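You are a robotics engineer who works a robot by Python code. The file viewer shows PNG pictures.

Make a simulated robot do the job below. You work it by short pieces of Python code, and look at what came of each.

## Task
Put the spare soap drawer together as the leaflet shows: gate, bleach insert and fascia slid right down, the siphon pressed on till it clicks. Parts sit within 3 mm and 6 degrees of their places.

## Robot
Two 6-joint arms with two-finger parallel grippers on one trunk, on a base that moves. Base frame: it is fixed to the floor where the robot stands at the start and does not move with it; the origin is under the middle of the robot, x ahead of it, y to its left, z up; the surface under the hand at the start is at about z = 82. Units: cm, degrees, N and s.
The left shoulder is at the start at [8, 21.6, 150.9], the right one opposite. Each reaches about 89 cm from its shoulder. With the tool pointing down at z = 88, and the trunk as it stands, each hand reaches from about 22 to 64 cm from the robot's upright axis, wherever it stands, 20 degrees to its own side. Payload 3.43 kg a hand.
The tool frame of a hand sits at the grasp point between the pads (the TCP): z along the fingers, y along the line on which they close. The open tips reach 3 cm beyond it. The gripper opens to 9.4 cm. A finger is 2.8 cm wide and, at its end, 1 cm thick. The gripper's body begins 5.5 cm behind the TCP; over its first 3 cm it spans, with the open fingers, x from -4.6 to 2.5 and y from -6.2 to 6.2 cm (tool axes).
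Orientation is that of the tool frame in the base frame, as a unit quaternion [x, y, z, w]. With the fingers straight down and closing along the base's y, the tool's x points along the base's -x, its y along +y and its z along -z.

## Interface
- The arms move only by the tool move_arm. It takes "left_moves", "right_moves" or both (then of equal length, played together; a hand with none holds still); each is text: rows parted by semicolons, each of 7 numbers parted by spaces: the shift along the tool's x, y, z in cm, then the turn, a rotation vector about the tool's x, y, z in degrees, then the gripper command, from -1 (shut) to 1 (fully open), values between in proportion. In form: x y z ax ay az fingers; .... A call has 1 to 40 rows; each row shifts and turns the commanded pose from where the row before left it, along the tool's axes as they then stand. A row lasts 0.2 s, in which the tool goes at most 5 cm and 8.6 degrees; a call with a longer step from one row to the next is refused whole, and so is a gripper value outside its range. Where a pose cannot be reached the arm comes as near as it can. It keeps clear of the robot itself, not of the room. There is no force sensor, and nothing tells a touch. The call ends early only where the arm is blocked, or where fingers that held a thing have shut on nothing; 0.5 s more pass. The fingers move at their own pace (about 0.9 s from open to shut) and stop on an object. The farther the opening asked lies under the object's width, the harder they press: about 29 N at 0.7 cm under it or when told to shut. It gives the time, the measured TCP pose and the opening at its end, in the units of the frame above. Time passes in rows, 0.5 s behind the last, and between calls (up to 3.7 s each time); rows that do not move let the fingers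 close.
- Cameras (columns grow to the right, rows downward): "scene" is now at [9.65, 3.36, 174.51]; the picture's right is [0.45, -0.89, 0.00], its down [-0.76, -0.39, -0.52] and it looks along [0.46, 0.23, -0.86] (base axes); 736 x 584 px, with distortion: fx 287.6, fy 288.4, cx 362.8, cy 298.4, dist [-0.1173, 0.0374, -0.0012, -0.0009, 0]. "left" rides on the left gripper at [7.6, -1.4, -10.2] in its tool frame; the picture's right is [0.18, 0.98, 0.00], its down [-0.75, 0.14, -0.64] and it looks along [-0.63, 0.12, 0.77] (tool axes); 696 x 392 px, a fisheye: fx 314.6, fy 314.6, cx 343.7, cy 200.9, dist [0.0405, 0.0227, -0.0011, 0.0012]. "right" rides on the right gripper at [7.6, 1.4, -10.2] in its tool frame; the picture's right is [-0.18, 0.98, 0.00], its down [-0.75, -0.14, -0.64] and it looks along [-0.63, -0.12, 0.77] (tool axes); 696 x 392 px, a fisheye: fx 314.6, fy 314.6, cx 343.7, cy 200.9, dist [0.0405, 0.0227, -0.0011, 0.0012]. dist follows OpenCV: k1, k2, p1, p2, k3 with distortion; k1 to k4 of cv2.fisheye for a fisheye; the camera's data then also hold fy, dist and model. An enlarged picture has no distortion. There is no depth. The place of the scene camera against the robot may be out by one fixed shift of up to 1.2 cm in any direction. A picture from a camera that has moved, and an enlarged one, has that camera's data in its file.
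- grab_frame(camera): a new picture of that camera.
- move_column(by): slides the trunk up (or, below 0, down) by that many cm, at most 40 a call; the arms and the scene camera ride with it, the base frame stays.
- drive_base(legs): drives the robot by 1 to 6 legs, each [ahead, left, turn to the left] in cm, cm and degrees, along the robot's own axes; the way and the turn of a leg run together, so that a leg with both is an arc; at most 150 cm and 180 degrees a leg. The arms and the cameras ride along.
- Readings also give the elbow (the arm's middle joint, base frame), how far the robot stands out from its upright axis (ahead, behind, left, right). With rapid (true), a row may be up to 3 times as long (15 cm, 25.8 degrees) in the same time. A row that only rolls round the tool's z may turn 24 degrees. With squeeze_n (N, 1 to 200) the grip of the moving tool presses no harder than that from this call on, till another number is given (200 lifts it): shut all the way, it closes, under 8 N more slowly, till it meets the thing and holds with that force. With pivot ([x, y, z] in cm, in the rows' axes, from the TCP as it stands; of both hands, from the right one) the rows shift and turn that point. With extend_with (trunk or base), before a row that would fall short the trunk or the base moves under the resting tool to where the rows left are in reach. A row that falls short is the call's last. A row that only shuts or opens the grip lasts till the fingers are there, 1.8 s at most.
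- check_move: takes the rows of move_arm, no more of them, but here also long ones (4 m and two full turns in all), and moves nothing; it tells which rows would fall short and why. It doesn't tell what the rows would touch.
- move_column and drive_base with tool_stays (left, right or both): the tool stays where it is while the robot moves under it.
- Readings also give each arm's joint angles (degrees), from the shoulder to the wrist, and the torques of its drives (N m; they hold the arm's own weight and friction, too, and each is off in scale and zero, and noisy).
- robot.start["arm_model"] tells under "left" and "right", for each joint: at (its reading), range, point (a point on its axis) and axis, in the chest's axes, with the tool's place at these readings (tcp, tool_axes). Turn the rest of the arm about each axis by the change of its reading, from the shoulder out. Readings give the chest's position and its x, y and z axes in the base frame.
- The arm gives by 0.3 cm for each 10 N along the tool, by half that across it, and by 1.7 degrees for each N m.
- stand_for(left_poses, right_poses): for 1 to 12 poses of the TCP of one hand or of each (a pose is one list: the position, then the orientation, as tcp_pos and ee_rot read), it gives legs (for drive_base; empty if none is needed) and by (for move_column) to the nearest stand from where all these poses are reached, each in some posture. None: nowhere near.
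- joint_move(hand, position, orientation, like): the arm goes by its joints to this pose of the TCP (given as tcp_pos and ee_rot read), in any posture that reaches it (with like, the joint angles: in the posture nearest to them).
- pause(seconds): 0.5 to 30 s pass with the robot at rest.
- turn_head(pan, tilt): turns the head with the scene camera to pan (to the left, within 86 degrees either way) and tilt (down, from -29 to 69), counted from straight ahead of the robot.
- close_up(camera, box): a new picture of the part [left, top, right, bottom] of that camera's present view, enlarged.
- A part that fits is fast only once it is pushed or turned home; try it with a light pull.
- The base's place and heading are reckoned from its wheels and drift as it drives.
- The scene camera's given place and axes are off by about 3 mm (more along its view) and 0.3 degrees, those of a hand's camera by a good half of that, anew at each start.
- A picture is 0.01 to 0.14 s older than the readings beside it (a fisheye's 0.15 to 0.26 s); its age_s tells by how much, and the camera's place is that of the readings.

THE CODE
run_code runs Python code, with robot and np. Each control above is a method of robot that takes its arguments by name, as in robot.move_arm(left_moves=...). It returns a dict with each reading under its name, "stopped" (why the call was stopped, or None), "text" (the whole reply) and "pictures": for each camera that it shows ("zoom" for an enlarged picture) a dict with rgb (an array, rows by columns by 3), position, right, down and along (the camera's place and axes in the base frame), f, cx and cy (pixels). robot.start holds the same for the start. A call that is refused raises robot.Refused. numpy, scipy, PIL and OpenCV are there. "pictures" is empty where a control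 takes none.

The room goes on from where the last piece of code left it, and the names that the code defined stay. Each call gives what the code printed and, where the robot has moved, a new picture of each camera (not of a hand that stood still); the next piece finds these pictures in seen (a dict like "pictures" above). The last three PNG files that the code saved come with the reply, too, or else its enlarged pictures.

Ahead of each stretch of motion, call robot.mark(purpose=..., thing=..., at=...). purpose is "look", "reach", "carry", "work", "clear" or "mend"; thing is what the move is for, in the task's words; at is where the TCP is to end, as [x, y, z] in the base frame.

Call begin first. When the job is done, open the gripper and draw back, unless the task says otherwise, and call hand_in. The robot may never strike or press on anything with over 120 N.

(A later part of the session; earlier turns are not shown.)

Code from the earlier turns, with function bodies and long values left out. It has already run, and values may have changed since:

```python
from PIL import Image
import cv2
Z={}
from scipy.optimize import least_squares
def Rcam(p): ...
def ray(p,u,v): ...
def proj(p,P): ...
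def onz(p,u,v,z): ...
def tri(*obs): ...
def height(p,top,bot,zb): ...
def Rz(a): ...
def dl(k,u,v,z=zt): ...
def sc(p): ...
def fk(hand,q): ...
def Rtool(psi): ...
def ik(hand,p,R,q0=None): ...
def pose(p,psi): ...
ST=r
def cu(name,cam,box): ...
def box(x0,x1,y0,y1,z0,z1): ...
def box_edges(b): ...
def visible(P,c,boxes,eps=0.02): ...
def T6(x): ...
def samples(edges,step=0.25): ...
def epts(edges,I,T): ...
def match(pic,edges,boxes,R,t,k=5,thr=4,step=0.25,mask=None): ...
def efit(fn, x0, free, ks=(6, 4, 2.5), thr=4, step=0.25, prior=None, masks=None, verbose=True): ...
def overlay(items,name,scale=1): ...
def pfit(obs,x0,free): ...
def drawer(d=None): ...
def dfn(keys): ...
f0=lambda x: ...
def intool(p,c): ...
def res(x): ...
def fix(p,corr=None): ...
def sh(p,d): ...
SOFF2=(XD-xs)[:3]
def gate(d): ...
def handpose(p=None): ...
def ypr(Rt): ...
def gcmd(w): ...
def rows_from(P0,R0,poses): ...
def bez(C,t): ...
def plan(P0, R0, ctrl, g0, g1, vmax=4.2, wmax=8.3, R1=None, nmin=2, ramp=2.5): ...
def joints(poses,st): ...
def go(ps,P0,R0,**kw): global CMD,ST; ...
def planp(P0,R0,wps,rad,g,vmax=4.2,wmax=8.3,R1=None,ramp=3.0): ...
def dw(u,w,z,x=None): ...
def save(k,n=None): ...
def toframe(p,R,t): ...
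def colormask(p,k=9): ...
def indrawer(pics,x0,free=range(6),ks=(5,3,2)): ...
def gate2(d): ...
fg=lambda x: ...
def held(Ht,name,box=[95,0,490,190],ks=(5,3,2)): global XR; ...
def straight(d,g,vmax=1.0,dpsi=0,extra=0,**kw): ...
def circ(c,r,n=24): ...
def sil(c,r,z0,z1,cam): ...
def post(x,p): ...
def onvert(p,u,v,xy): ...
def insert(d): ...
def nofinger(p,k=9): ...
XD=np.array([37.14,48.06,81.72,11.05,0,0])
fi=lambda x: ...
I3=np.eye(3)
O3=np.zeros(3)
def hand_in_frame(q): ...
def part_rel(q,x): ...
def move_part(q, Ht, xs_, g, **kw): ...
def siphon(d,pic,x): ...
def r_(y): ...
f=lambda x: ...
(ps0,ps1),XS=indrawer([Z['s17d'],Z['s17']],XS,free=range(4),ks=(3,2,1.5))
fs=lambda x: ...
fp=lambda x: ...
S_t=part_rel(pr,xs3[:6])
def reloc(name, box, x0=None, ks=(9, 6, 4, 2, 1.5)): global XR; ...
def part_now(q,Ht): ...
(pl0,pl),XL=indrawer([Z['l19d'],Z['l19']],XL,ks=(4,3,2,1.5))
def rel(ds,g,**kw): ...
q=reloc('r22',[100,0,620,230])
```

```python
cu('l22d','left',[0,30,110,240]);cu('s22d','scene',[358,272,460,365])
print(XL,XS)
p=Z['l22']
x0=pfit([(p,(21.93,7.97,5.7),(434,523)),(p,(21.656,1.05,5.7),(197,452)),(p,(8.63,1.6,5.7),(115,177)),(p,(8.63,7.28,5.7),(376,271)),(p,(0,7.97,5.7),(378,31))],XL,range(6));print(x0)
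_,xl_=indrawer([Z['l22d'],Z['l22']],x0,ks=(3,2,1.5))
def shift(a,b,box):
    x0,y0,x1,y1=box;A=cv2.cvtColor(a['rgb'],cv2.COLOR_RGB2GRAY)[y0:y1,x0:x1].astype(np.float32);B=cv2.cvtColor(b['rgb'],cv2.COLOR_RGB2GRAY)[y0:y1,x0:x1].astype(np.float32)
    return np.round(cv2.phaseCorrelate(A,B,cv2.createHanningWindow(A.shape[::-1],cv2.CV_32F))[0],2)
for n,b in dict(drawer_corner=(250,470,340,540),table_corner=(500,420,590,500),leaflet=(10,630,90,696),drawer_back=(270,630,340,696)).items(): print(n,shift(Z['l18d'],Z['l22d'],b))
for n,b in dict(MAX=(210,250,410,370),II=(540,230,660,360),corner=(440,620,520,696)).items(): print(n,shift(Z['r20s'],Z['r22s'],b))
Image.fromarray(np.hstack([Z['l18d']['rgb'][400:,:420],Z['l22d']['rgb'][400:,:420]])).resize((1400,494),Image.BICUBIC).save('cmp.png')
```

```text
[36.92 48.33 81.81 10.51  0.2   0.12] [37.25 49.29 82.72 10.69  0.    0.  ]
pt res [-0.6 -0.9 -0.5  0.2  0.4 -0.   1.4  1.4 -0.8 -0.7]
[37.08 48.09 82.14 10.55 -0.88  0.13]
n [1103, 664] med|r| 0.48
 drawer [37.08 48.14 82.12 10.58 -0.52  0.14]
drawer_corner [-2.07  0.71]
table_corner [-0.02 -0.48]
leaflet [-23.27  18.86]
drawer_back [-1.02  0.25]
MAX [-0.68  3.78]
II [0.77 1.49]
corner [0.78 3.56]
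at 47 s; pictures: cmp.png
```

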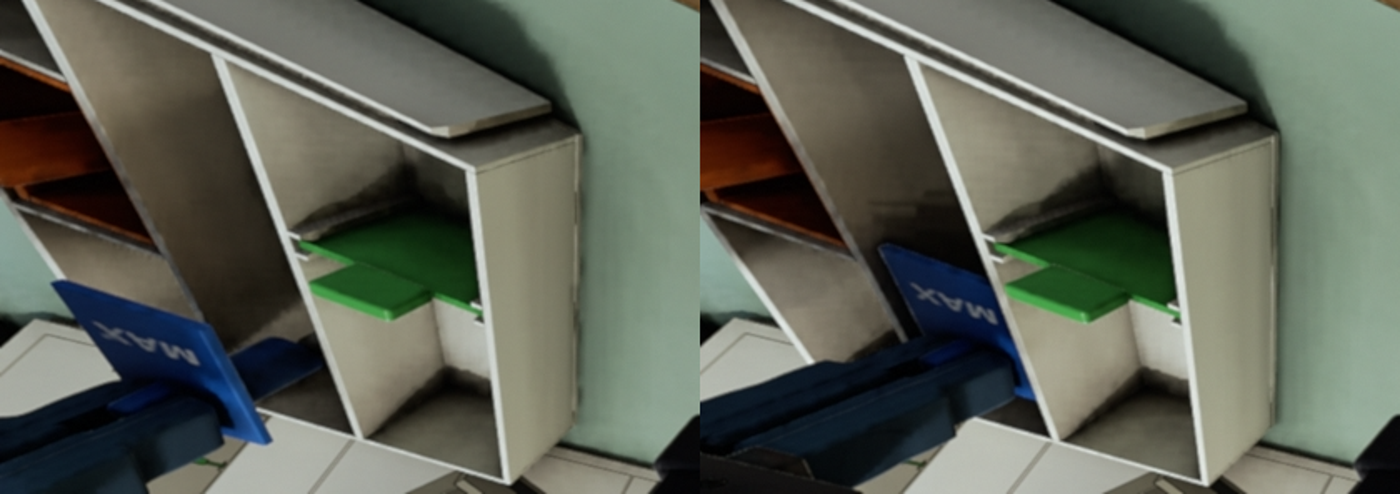

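```python
P0,R0=CMD
robot.mark(purpose='clear',thing='siphon',at=[float(P0[0]),float(P0[1]),94.5])
zs=[(-0.3,-1),(-0.5,-1),(-0.5,gcmd(1.6)),(0.3,gcmd(1.6)),(1.7,gcmd(1.6)),(2.9,gcmd(2.4)),(3.6,gcmd(3.2))]
go([(P0+np.array([0,0,d]),R0,g) for d,g in zs],P0,R0)
q=reloc('r23',[150,0,580,190])
def fascia(d):
    # origin: middle of the plate's back face at the bottom; +x toward the guides
    hw,T,H,gw,gi,D,GH,bt=d
    B=[box(-T,0,-hw,hw,0,H),box(0,D,-gw,gw,GH-bt,GH),box(0,D,gi,gw,0,GH-bt),box(0,D,-gw,-gi,0,GH-bt)]
    E=box_edges(B[0])+box_edges(B[1])+[e for b in B[2:] for e in box_edges(b) if (e[0][0]==D and e[1][0]==D) or (abs(e[0][1])==gw and abs(e[1][1])==gw)]
    return E,B
FD=np.array([9.5,1.25,7.2,7.5,6.1,0.95,5.5,0.4])
a,b,c=Z['r_fascia'],Z['l_fascia'],sh(Z['s_fascia'],np.array([-0.3,-1.0,-0.7]))
def r_(y):
    R,t=T6(np.r_[y[:4],0,0]);hw,T,H,gw,gi,D,GH=y[4:11];B_=sh(b,y[11:14]);C_=sh(c,y[14:17]);o=[]
    for p,q_,uv in [(a,(-T,-hw,H),(584,260)),(a,(-T,hw,H),(74,585)),(a,(0,-hw,H),(578,223)),(a,(0,-hw,0),(455,199)),(a,(0,hw,0),(40,489)),
        (a,(D,-gw,0),(402,210)),(a,(D,-gi,0),(367,235)),(a,(D,gw,0),(62,451)),(a,(D,gi,0),(89,433)),(a,(D,-gw,GH),(484,231)),(a,(D,gw,GH),(81,501)),(a,(0,gw,GH),(90,517)),(a,(0,-gw,GH),(487,255)),
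        (B_,(-T,-hw,H),(527,402)),(B_,(-T,hw,H),(213,501)),(B_,(0,hw,H),(178,478)),(B_,(0,-hw,0),(612,309)),(B_,(D,gw,GH),(218,435)),(B_,(D,-gw,0),(564,302)),
        (C_,(-T,-hw,H),(85,234)),(C_,(-T,hw,H),(657,237)),(C_,(0,-hw,0),(73,366)),(C_,(D,-gw,0),(128,391)),(C_,(D,-gi,0),(169,391)),(C_,(D,gi,0),(526,393)),(C_,(D,gw,0),(567,393))]:
        o.append(proj(p,R@np.array(q_)+t)[0]-uv)
    return np.r_[np.concatenate(o),y[11:14]*10,y[14:]*3]
s=least_squares(r_,np.r_[56.6,9,82.3,206.8,FD[:7],np.zeros(6)]);y=s.x;print(y,np.abs(s.fun).max())
ff=lambda x:[(p,*fascia(x[6:14]),*T6(x)) for p in (a,sh(b,x[14:17]),sh(c,x[17:20]))]
xf=efit(ff,np.r_[y[:4],0,0,y[4:11],0.4,y[11:]],[0,1,2,3]+list(range(6,20)),ks=(3,2,1.5),thr=2,step=0.15,prior=lambda x:np.r_[x[14:17]*10,x[17:]*3]);print(xf)
it=ff(xf);overlay(it[:2],'o19.png');overlay([it[2],(q,*drawer(),I3,O3)],'o20.png')
```

```text
t 49.3 stopped None | cmd [53.79 50.12 94.54] [10.84 -0.59 -6.43] | cam [53.81 50.32 94.32] [10.76 -0.66 -6.36] | read [53.71, 50.18, 94.53] w 3.18 chest [8.29, 14.29, 143.31] tq [-1.08, 21.58, -0.36, 6.18, -0.07, 0.16, -0.12]
 drawer (585, array([36.93, 48.19, 81.96, 11.02, -0.1 ,  0.26]))
[ 56.39   8.91  82.36 206.59   9.44   1.33   7.24   7.62   6.24   0.91   5.75  -0.3   -0.03   0.05   0.02  -0.06  -0.21] 2.9644991669688374
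n [843, 648, 948] med|r| 0.28
[ 56.32   8.81  82.67 206.59   0.     0.     9.44   1.31   7.15   7.58   6.17   0.95   5.84   0.47   0.    -0.73  -0.12  -0.05  -0.21   0.  ]
at 49 s; pictures: scene, right, o19.png, o20.png
```

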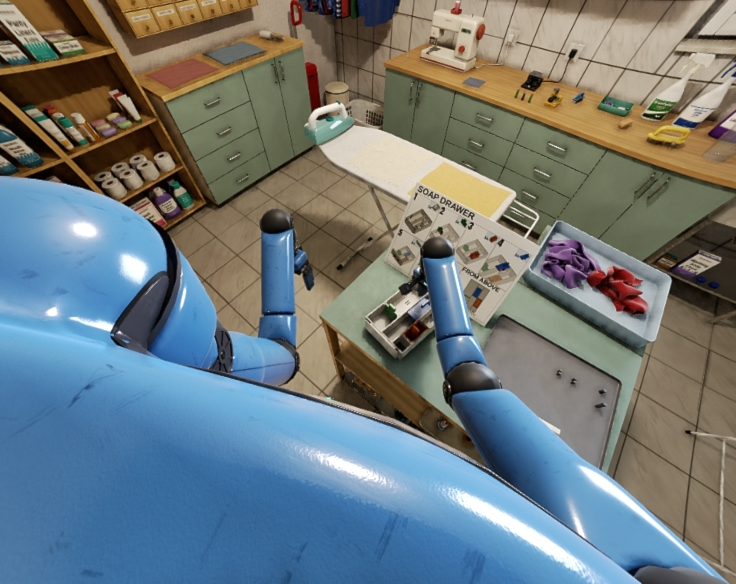

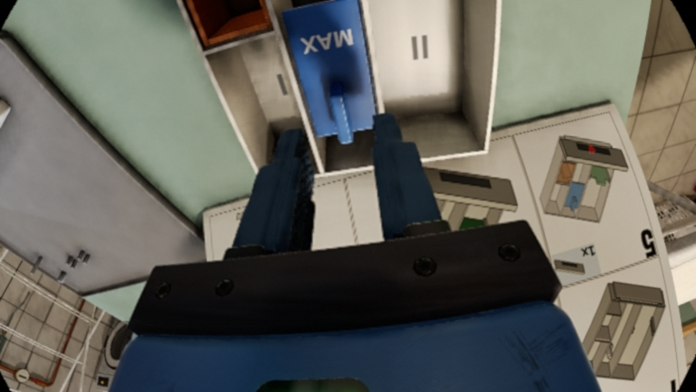

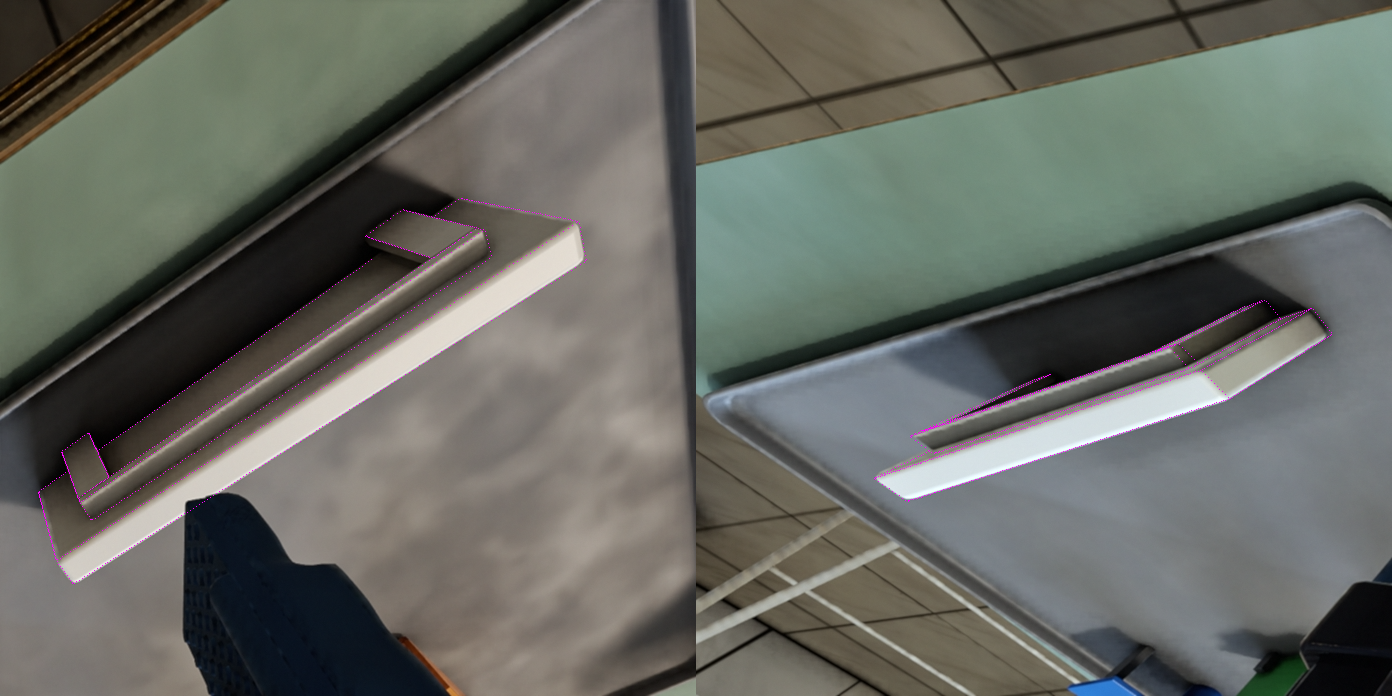

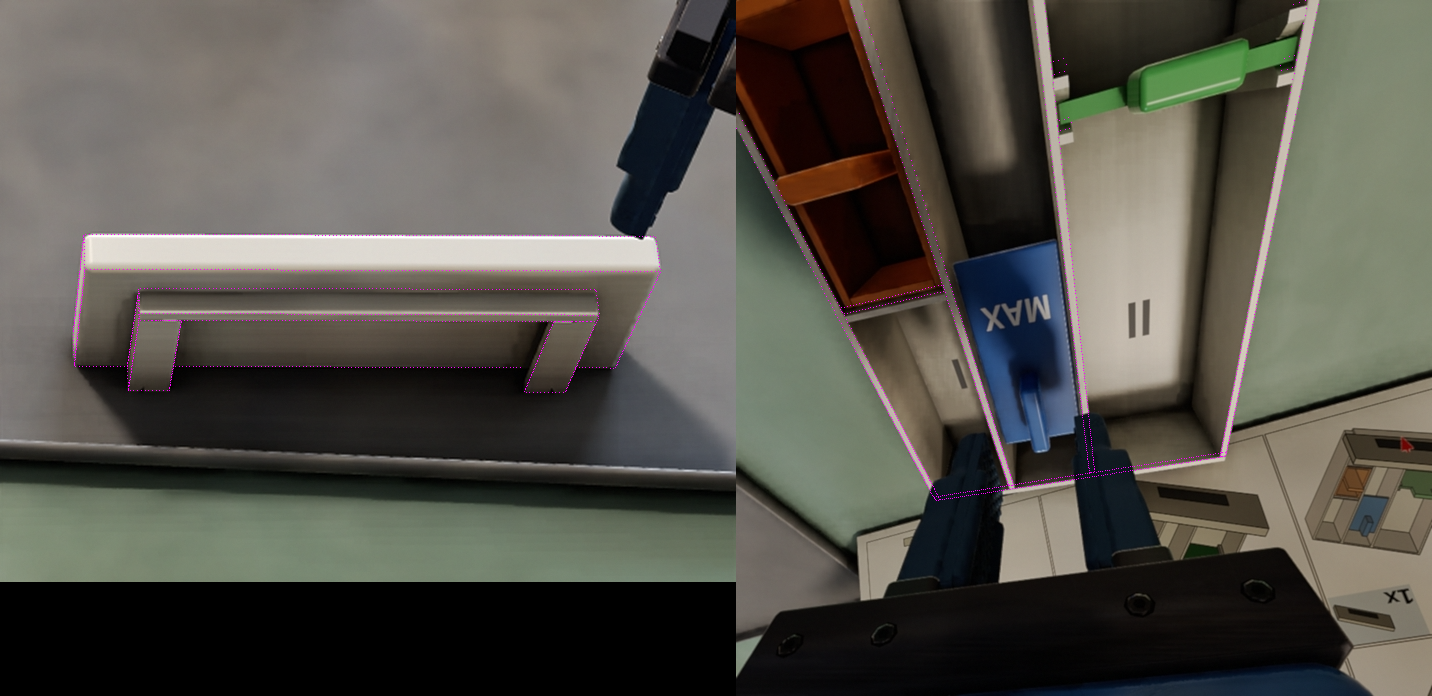

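```python
FD=np.array([9.45,1.3,7.18,7.6,6.2,0.94,5.82,0.47])
p=fix(Z['r3_fascia'])
XF=pfit([(p,(-1.3,9.45,0),(236,122)),(p,(0,9.45,7.18),(523,171)),(p,(-1.3,-9.45,0),(106,515)),(p,(-1.3,-9.45,7.18),(203,633)),(p,(0,-9.45,7.18),(233,629))],[56.3,8.4,82.3,206.6,0,0],range(4));print(XF)
R,t=T6(XF);c=R@[-0.65,0,0]+t;print(c)
P0,R0=CMD;P0=P0+[0,0.1,0]
c=(c+np.array([56.9,8.7,82.3]))/2
robot.mark(purpose='reach',thing='fascia',at=[float(c[0]),float(c[1]),91.4])
ps=plan(P0,R0,[[54.5,40,96,-6],[56.5,13,96,-57],[c[0],c[1],94.6,-63.4]],None,gcmd(4.0),ramp=3)
print(joints(ps,ST).round(1))
go(ps,P0,R0)
cu('r24','right',[230,0,450,240]);cu('s24','scene',[475,375,570,450])
```

```text
pt res [ 1.7 -0.1 -1.4 -1.1  2.   1.4 -2.3  0.5  1.   0.5]
[ 56.49   8.43  82.16 206.72   0.     0.  ]
[57.07  8.73 82.16]
[[  53.9   48.8   94.7    8.5  -29.8   32.    65.6   -5.4  -94.4   53.6    0. ]
 [  54.1   46.1   95.     3.8  -28.1   28.1   72.7   -5.2  -98.    56.4    0. ]
 [  54.4   41.9   95.3   -3.6  -25.3   22.7   81.7   -4.9 -102.4   60.6    0. ]
 [  54.7   37.8   95.5  -11.   -22.1   17.9   89.4   -4.4 -105.8   64.8    0. ]
 [  55.    33.6   95.6  -18.6  -18.4   13.4   96.    -3.9 -108.4   68.6    0. ]
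 [  55.3   29.4   95.6  -26.2  -14.1    9.3  101.7   -3.4 -110.3   71.9    0. ]
 [  55.6   25.3   95.6  -33.8   -9.1    5.5  106.6   -2.7 -111.7   74.7    0. ]
 [  55.9   21.1   95.6  -41.4   -3.5    2.   110.6   -2.1 -112.4   76.9    0. ]
 [  56.3   17.    95.5  -48.9    2.9   -0.9  113.8   -1.4 -112.7   78.3    0. ]
 [  56.6   12.8   95.2  -56.4   10.    -3.3  115.9   -0.7 -112.5   79.     0. ]
 [  56.8   10.1   94.9  -61.2   15.1   -4.6  116.6   -0.2 -112.    78.9    0. ]
 [  57.     8.7   94.6  -63.4   17.7   -5.1  116.6    0.  -111.5   78.6    0. ]]
t 52.3 stopped None | cmd [56.98  8.71 94.6 ] [-63.4   0.    0. ] | cam [57.05  8.61 94.47] [-63.18   0.1    0.  ] | read [56.86, 8.47, 94.63] w 3.98 chest [8.12, 14.31, 143.42] tq [-1.25, 9.19, -0.49, 6.34, -0.06, 0.06, -0.12]
at 52 s; pictures: scene, right, 232_zoom.png, 233_zoom.png
```

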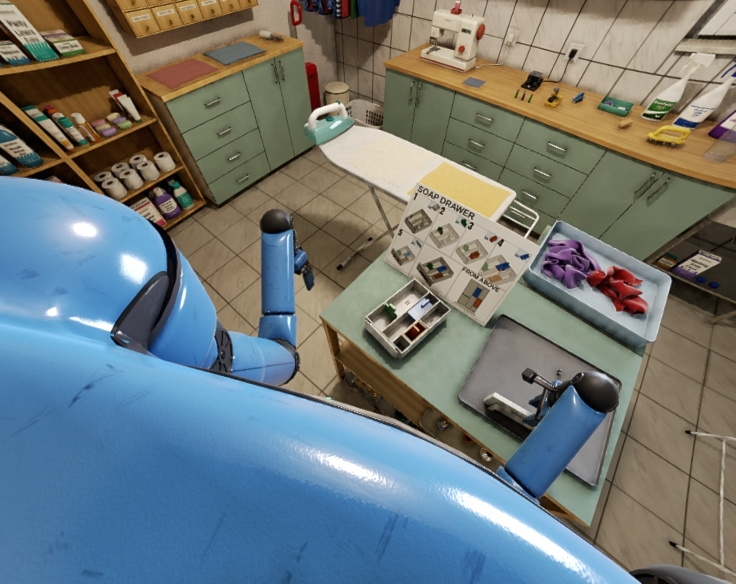

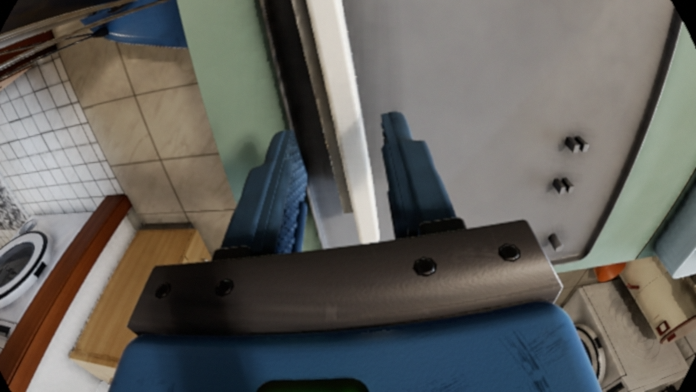

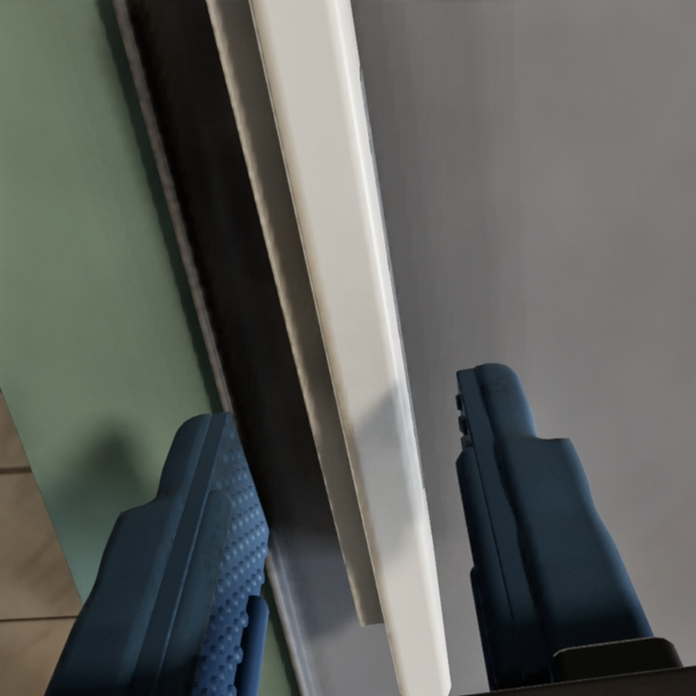

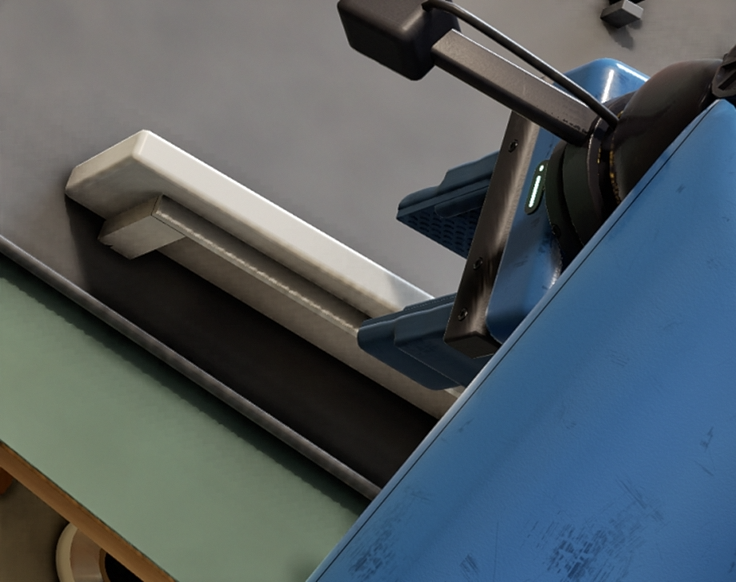

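```python
pw=fix(cu('r24w','right',[130,0,560,250]));p=fix(Z['r24'])
cu('s24b','scene',[480,388,520,420])
ff=lambda x:[(nofinger(p_),*fascia(x[6:14]),*T6(x)) for p_ in (p,pw)]
overlay(ff(np.r_[XF,FD]),'o21.png');save('s24b')
```

```text
at 52 s; pictures: o21.png, s24b.png
```

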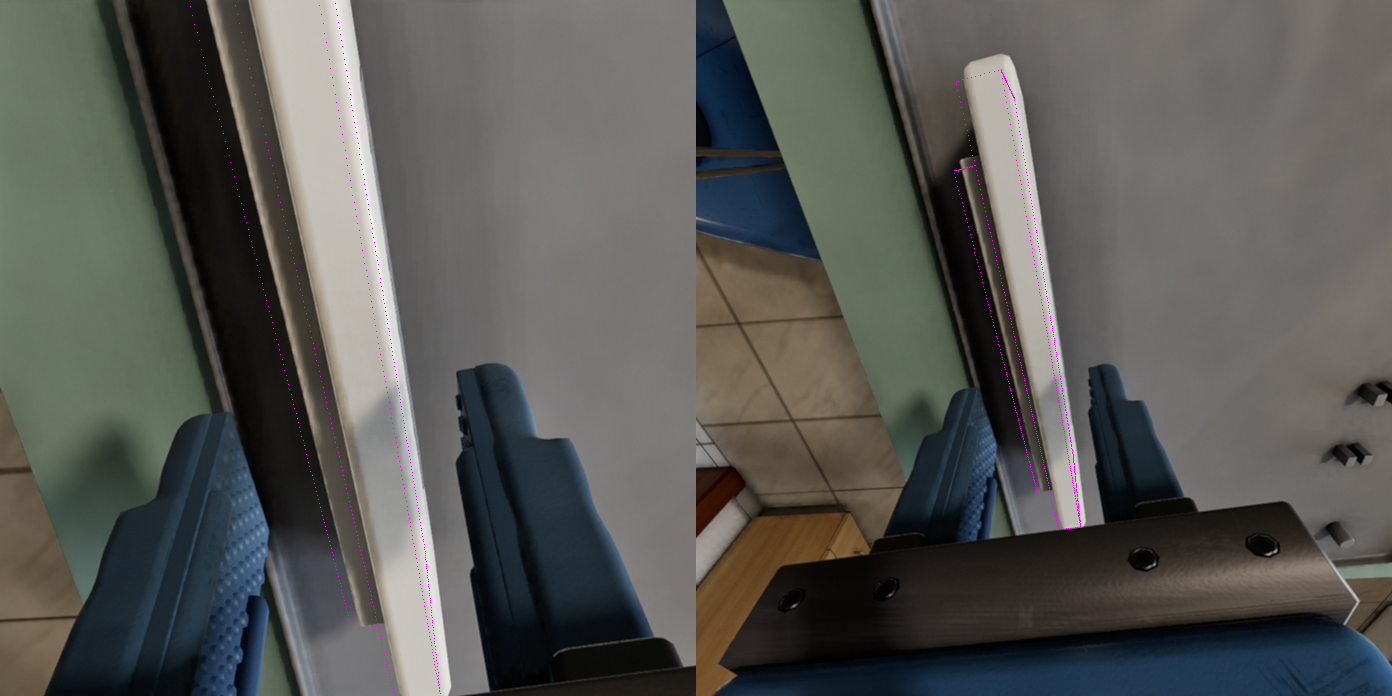

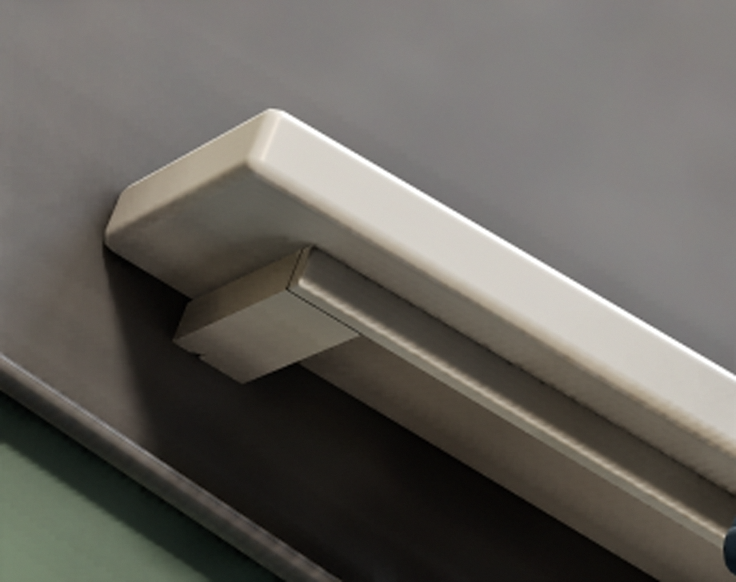

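```python
x0=pfit([(pw,(0,-9.45,7.18),(266,64)),(pw,(-1.3,-9.45,7.18),(316,52)),(pw,(0.94,-7.6,5.82),(263,160)),(p,(0.94,7.6,5.82),(360,627)),(p,(0,9.45,7.18),(402,698))],XF,range(4));print(x0)
sb=sh(Z['s24b'],SOFF2)
xb=pfit([(sb,(0,-9.45,7.18),(255,162)),(sb,(-1.3,-9.45,7.18),(274,106)),(sb,(0,-9.45,0),(102,244)),(sb,(0.94,-7.6,0),(173,341)),(sb,(0.94,-6.2,0),(241,384))],x0,[0,1]);print(xb)
ff=lambda x:[(nofinger(p_),*fascia(x[6:14]),*T6(x)) for p_ in (p,pw)]
pm,pwm=nofinger(p),nofinger(pw)
ff=lambda x:[(p_,*fascia(x[6:14]),*T6(x)) for p_ in (pm,pwm,sh(sb,x[14:17]))]
xf=efit(ff,np.r_[x0,FD,(x0-xb)[:3]],[0,1,2,3]+list(range(7,17)),ks=(5,3,2),thr=2,step=0.1,prior=lambda x:np.r_[(x[6:14]-FD)*20,x[14:]*3]);print(xf)
it=ff(xf);overlay(it[:2],'o22.png');overlay(it[2:],'o23.png')
R,t=T6(xf);print(R@[-xf[7]/2,0,xf[8]]+t,handpose(Z['r24'])[0])
```

```text
pt res [ 1.5  0.6 -2.   0.1  0.6 -1.2 -1.  -1.9  1.   2.2]
[ 56.64   8.78  82.29 206.45   0.     0.  ]
pt res [-6.   3.5 -0.5 -2.4 -0.4 -0.3  2.7 -0.   4.6 -0.9]
[ 56.56   8.66  82.29 206.45   0.     0.  ]
n [580, 749, 786] med|r| 0.33
[ 56.58   8.82  82.47 206.58   0.     0.     9.45   1.35   7.39   7.55   6.09   0.88   5.8    0.51  -1.06   0.29   2.63]
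[57.18  9.12 89.86] [57.05  8.61 94.47]
at 52 s; pictures: o22.png, o23.png
```

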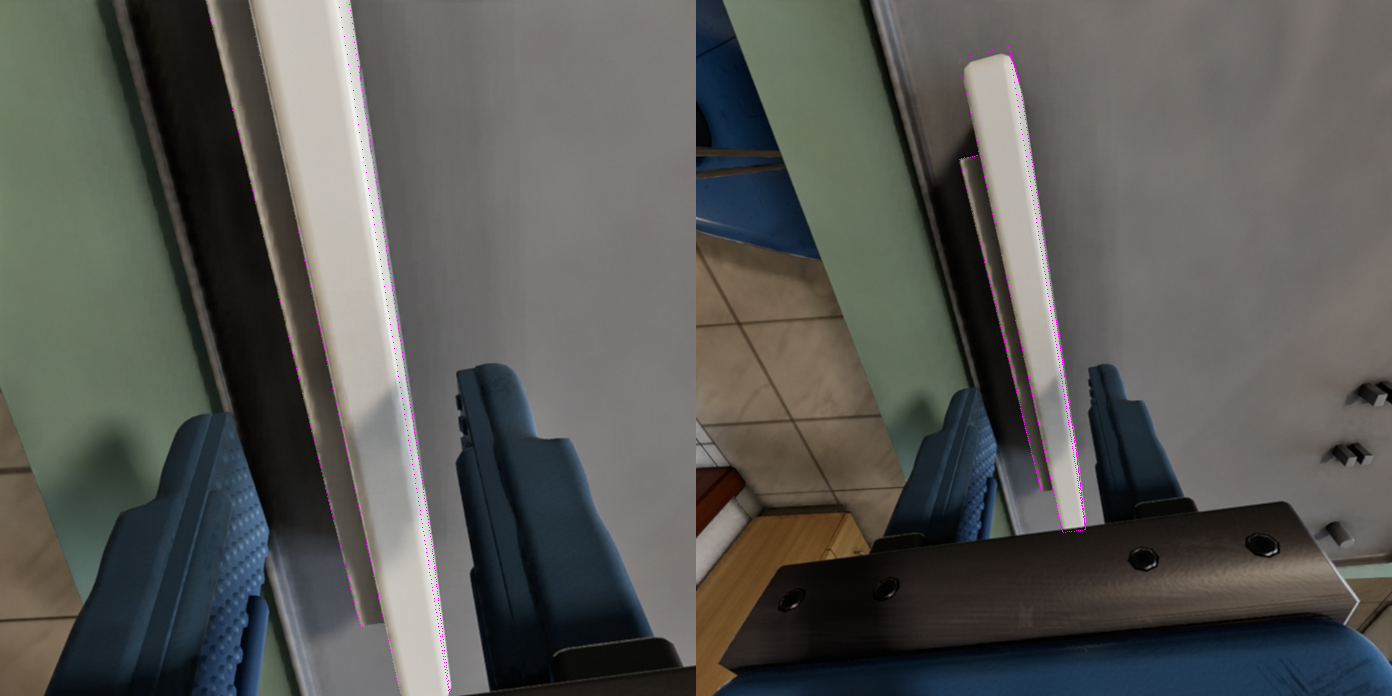

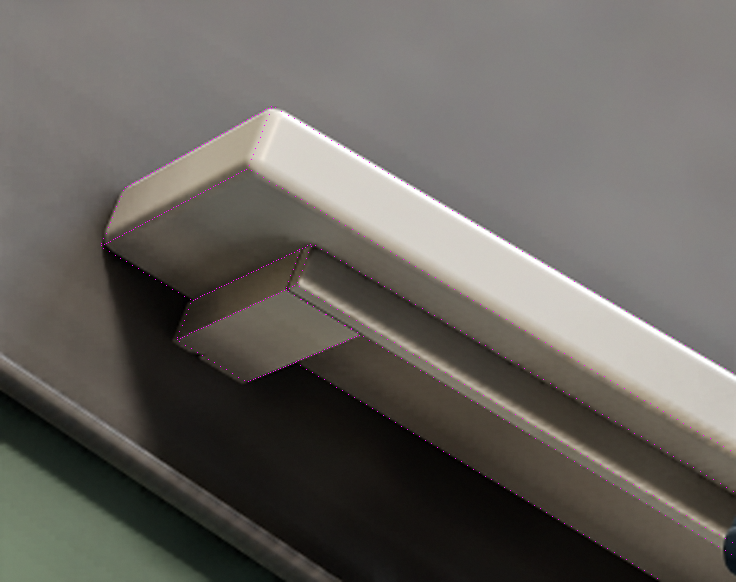

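```python
P0,R0=handpose()
ps=plan(P0,R0,[[57.2,9.08,93.5,-63.5],[57.2,9.08,91.5,-63.5]],None,gcmd(3.4),vmax=1.5)
ps+=[(ps[-1][0],ps[-1][1],-1)]
go(ps,P0,R0)
cu('r25w','right',[130,0,560,250]);cu('r25','right',[230,0,450,240]);cu('s25','scene',[480,380,560,445])
```

```text
t 54.1 stopped None | cmd [57.2   9.08 91.5 ] [-63.5   0.    0. ] | cam [57.29  9.1  91.48] [-63.86   0.09   0.03] | read [57.04, 9.1, 91.63] w 1.38 chest [8.11, 14.3, 143.42] tq [-0.75, 8.36, -0.65, 6.22, 0.05, 0.16, -0.22]
at 54 s; pictures: scene, right, 241_zoom.png, 242_zoom.png, 243_zoom.png
```

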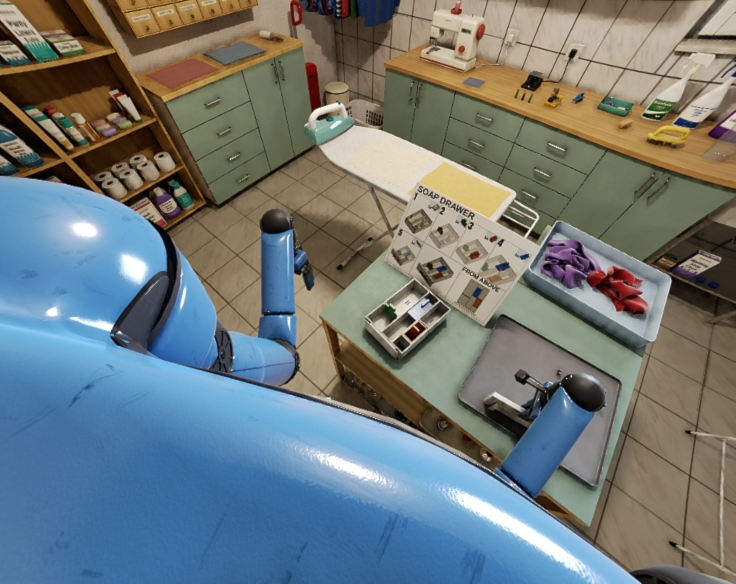

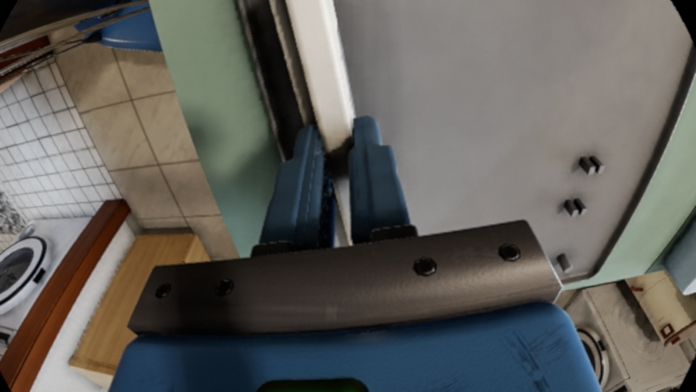

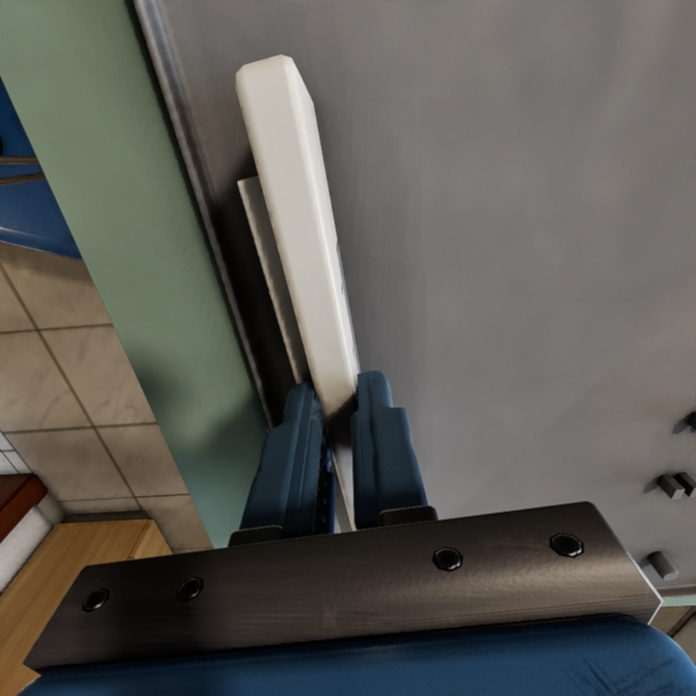

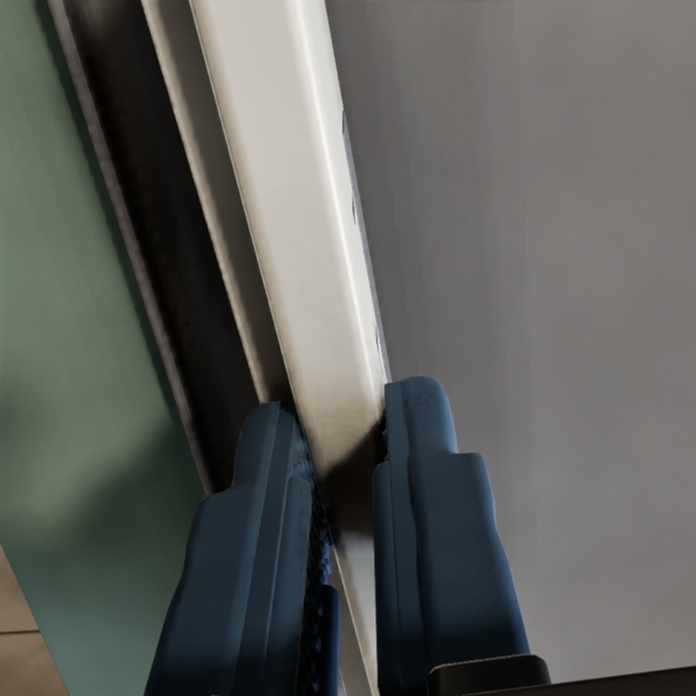

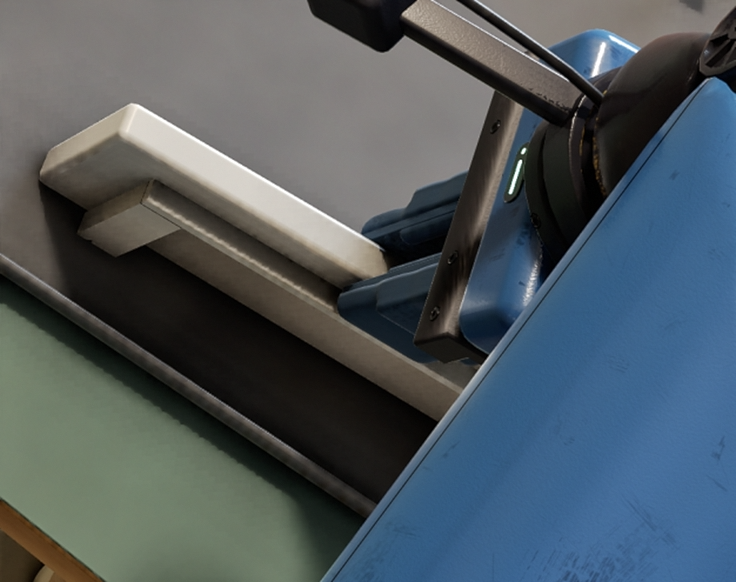

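```python
P0,R0=CMD
tg=dw(-1.75,0,0);print(tg)
def clearance(ps):
    Rd,td=T6(XD);B=[box(0,21.93,-7.97,7.97,0,5.7),box(-0.93,0,-7,7,0,5.25),box(7.6,8.3,-6.9,-4.4,0,7.9),box(7.5,8.4,3,5.8,0,7.8)]
    pts=np.array([[x,y,9.2] for x in np.linspace(-9.5,9.5,20) for y in (0.7,-1.65)]);out=[]
    for p,R,g in ps:
        Q=(pts@R.T+p-td)@Rd
        out.append(min(np.linalg.norm(np.maximum(0,np.maximum(b[0]-Q,Q-b[1])),axis=1).min() for b in B))
    return np.array(out)
ps=planp(P0,R0,[[P0[0],P0[1],95.5,-63.5],[39.5,31,96.3,88],[36.3,42,97.7,101.05],[tg[0],tg[1],97.3,101.05]],[(2.2,2.5),(5,5),(3,3)],-1)
print(np.c_[joints(ps,ST),clearance(ps)].round(1))
print(robot.check_move(right_moves=rows_from(P0,R0,ps))['text'])
```

```text
[35.42 47.72 81.72]
[[  57.2    9.1   92.9  -63.5   17.2   -5.   113.1    0.  -108.1   79.1    0.    24.8]
 [  56.8    9.6   95.   -60.    16.2   -4.6  116.6    0.  -112.    76.7    0.    24.3]
 [  55.8   10.8   95.5  -51.9   13.6   -5.2  118.2    0.  -113.1   71.2    0.    23.4]
 [  54.9   11.9   95.6  -43.8   10.9   -5.9  119.1    0.  -113.2   65.7    0.    22.7]
 [  53.9   13.1   95.6  -35.6    8.2   -6.5  119.8    0.  -113.2   60.3    0.    22.2]
 [  53.    14.3   95.7  -27.5    5.4   -7.   120.3    0.  -113.3   55.     0.    21.7]
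 [  52.    15.5   95.7  -19.4    2.5   -7.4  120.8    0.  -113.4   49.8    0.    21.5]
 [  51.1   16.6   95.8  -11.3   -0.4   -7.7  121.1    0.  -113.4   44.5    0.    21.3]
 [  50.1   17.8   95.8   -3.1   -3.4   -7.9  121.4    0.  -113.5   39.4    0.    21.3]
 [  49.2   19.    95.9    5.    -6.3   -7.9  121.5    0.  -113.6   34.2    0.    21.4]
 [  48.2   20.2   95.9   13.1   -9.3   -7.8  121.5    0.  -113.7   29.     0.    20.5]
 [  47.3   21.3   95.9   21.3  -12.2   -7.6  121.3    0.  -113.8   23.8    0.    17.8]
 [  46.3   22.5   96.    29.4  -15.1   -7.2  121.1    0.  -113.9   18.6    0.    15.2]
 [  45.4   23.7   96.    37.5  -18.    -6.8  120.7    0.  -114.    13.3    0.    12.7]
 [  44.4   24.9   96.1   45.6  -20.8   -6.2  120.3    0.  -114.     8.     0.    10.2]
 [  43.5   26.    96.1   53.8  -23.5   -5.5  119.7    0.  -114.1    2.6    0.     7.9]
 [  42.5   27.2   96.2   61.9  -26.2   -4.7  118.9    0.  -114.2   -2.9    0.     5.7]
 [  41.6   28.5   96.2   70.   -28.9   -3.7  118.     0.  -114.3   -8.3    0.     3.5]
 [  40.5   30.1   96.3   78.2  -31.8   -2.2  116.5    0.  -114.4  -13.5    0.     1.3]
 [  39.4   32.3   96.5   86.3  -35.     0.3  114.2    0.  -114.5  -18.4    0.     0. ]
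 [  38.1   35.7   96.9   93.6  -38.9    4.7  109.7    0.  -114.4  -21.9    0.     0.3]
 [  37.    39.7   97.4   98.3  -42.2   10.1  103.8    0.  -113.9  -23.2    0.     0.8]
 [  36.1   43.7   97.6  100.9  -44.7   15.7   96.3    0.  -112.   -23.4    0.     1. ]
 [  35.6   46.4   97.4  101.   -45.9   19.6   90.3    0.  -109.9  -22.3    0.     0.8]
 [  35.4   47.7   97.3  101.   -46.5   21.6   87.1    0.  -108.7  -21.7    0.     0.7]]
every row is in reach
at 54 s; pictures: scene
```

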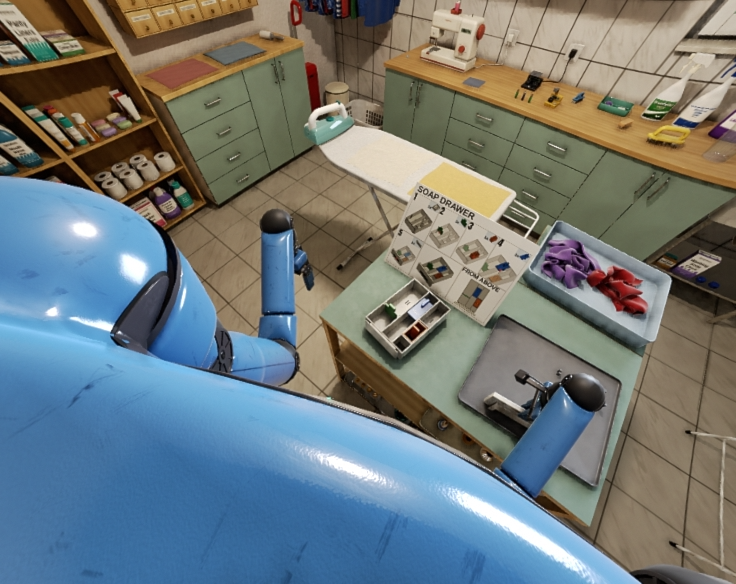

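```python
robot.mark(purpose='carry',thing='fascia',at=[float(tg[0]),float(tg[1]),90.9])
ST=robot.move_column(by=4.5);print(ST['stopped'],ST['right_tcp_pos'],ST['right_grip_width'],ST['chest position'])
cu('r26w','right',[130,0,560,250])
print(shift(Z['r25w'],Z['r26w'],(225,40,320,200)))
if ST['right_grip_width']>1.2 and not ST['stopped']:
    P0=(CMD[0]+[0,0,4.5]+np.array(ST['right_tcp_pos']))/2;R0=CMD[1]
    ps=planp(P0,R0,[[53.2,15.6,99.4,-30],[36.6,43.5,99.4,95],[tg[0],tg[1],97.4,101.05]],[(4,5),(5,4)],-1)
    cl=clearance(ps);print(np.c_[joints(ps,ST)[:,[0,1,2,3,8]],cl].round(1))
    if cl[:-2].min()>1.2: go(ps,P0,R0)
    cu('r27w','right',[130,0,560,250]);cu('l27d','left',[0,0,130,220])
```

```text
None [57.03, 9.11, 95.95] 1.37 [8.3, 14.35, 147.86]
[-0.44  0.28]
[[  56.8    9.6   96.3  -60.7 -106.2   24.3]
 [  56.1   10.7   96.8  -55.2 -107.2   23.4]
 [  55.2   12.3   97.7  -46.9 -108.8   22.2]
 [  54.2   14.    98.4  -38.6 -110.1   21.2]
 [  53.2   15.7   98.9  -30.3 -111.1   20.2]
 [  52.1   17.4   99.3  -22.1 -111.7   19.4]
 [  51.    19.2   99.4  -13.8 -112.    18.6]
 [  49.9   21.1   99.4   -5.5 -112.    17.9]
 [  48.8   22.9   99.4    2.8 -112.    17.3]
 [  47.7   24.8   99.4   11.1 -111.9   16.4]
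 [  46.6   26.6   99.4   19.4 -111.9   13.1]
 [  45.5   28.5   99.4   27.7 -111.8    9.9]
 [  44.4   30.3   99.4   36.  -111.6    6.8]
 [  43.3   32.2   99.4   44.2 -111.4    4.1]
 [  42.2   34.    99.4   52.5 -111.1    1.4]
 [  41.1   35.9   99.4   60.8 -110.7    0.7]
 [  40.    37.7   99.4   69.1 -110.2    1. ]
 [  38.9   39.6   99.4   77.4 -109.5    2.8]
 [  37.8   41.6   99.3   85.7 -108.4    2.6]
 [  36.6   44.2   98.8   94.  -106.3    2.2]
 [  35.8   46.5   98.    99.2 -103.4    1.4]
 [  35.4   47.7   97.4  101.  -101.5    0.8]]
at 55 s; pictures: scene, right, left, 248_zoom.png, 249_zoom.png, 250_zoom.png
```

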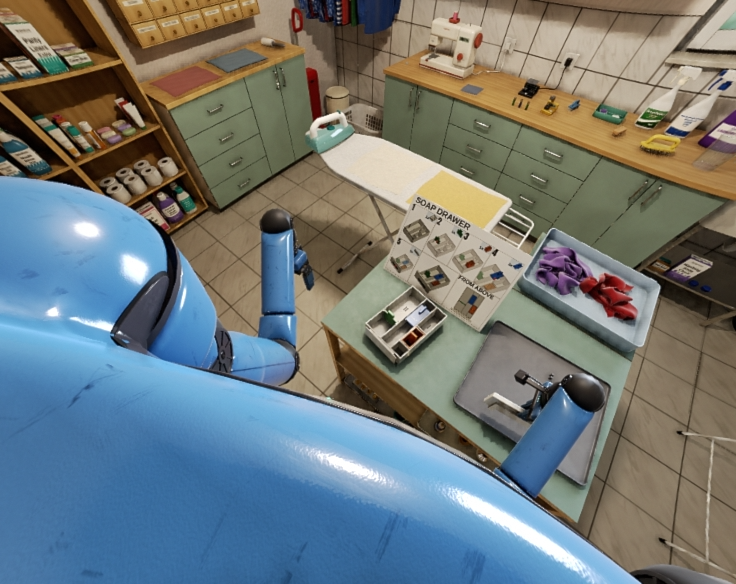

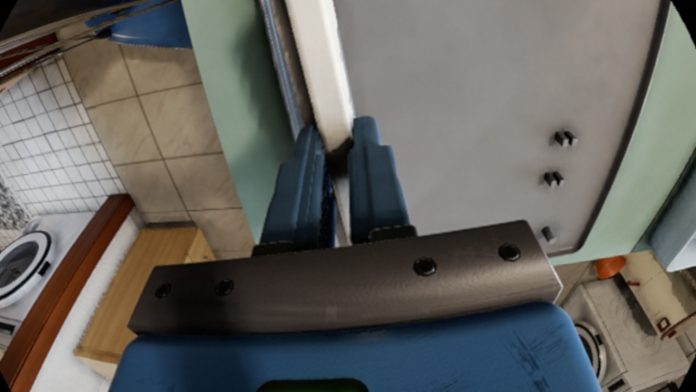

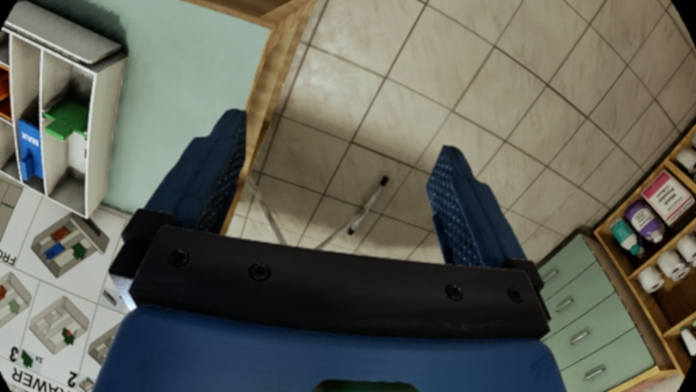

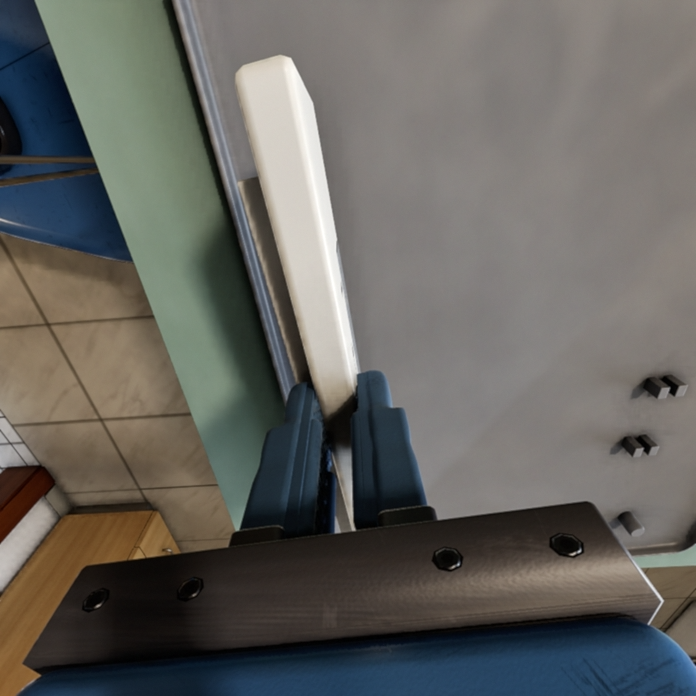

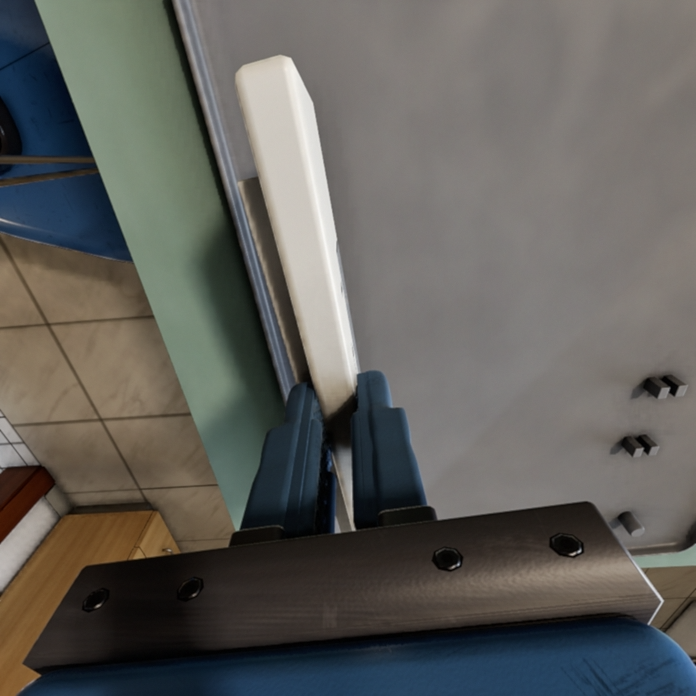

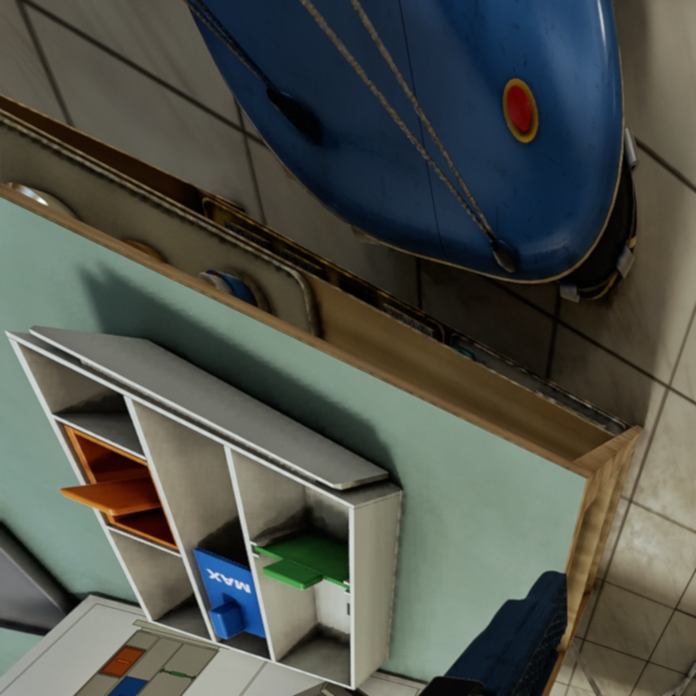

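```python
cu('s27d','scene',[358,278,455,368]);cu('l27f','left',[0,0,140,110]);cu('s27f','scene',[358,315,410,365])
ps=planp(P0,R0,[[53.8,14.5,100.2,-18],[41.5,33,100.2,76],[36.4,44,99.6,99],[tg[0],tg[1],97.4,101.05]],[(4,5),(5,5),(4,4)],-1)
cl=clearance(ps);print(np.c_[joints(ps,ST)[:,[0,1,2,3,8]],cl].round(1))
if cl[:-2].min()>1.5:
    go(ps,P0,R0)
    cu('r28w','right',[100,0,560,250]);cu('l28d','left',[0,0,130,220]);cu('s28d','scene',[350,278,455,375])
```

```text
[[  56.9    9.4   96.2  -60.8 -106.1   24.5]
 [  56.5   10.1   96.7  -55.3 -107.1   24.1]
 [  55.9   11.    97.5  -47.2 -108.5   23.5]
 [  55.3   12.    98.2  -39.  -109.8   23.2]
 [  54.7   13.1   98.9  -30.8 -111.    23. ]
 [  53.9   14.2   99.4  -22.7 -112.    22.8]
 [  53.1   15.5   99.8  -14.5 -112.8   22.6]
 [  52.2   16.9  100.1   -6.3 -113.3   22.3]
 [  51.2   18.4  100.2    1.8 -113.5   21.9]
 [  50.1   20.   100.2   10.  -113.5   21.5]
 [  49.1   21.6  100.2   18.2 -113.5   18.7]
 [  48.    23.2  100.2   26.4 -113.5   15.7]
 [  46.9   24.8  100.2   34.5 -113.4   12.8]
 [  45.9   26.4  100.2   42.7 -113.4   10. ]
 [  44.8   28.1  100.2   50.9 -113.3    7.4]
 [  43.7   29.7  100.2   59.  -113.2    5.1]
 [  42.6   31.5  100.2   67.2 -113.     2.6]
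 [  41.3   33.8  100.1   75.4 -112.5    1.5]
 [  39.8   36.7  100.    83.5 -111.6    3.2]
 [  38.1   40.4   99.8   91.4 -110.     3.2]
 [  36.5   44.1   99.1   97.8 -106.8    2.5]
 [  35.7   46.6   98.1  100.3 -103.5    1.4]
 [  35.4   47.7   97.4  101.  -101.5    0.8]]
at 55 s; pictures: 252_zoom.png, 253_zoom.png, 254_zoom.png
```

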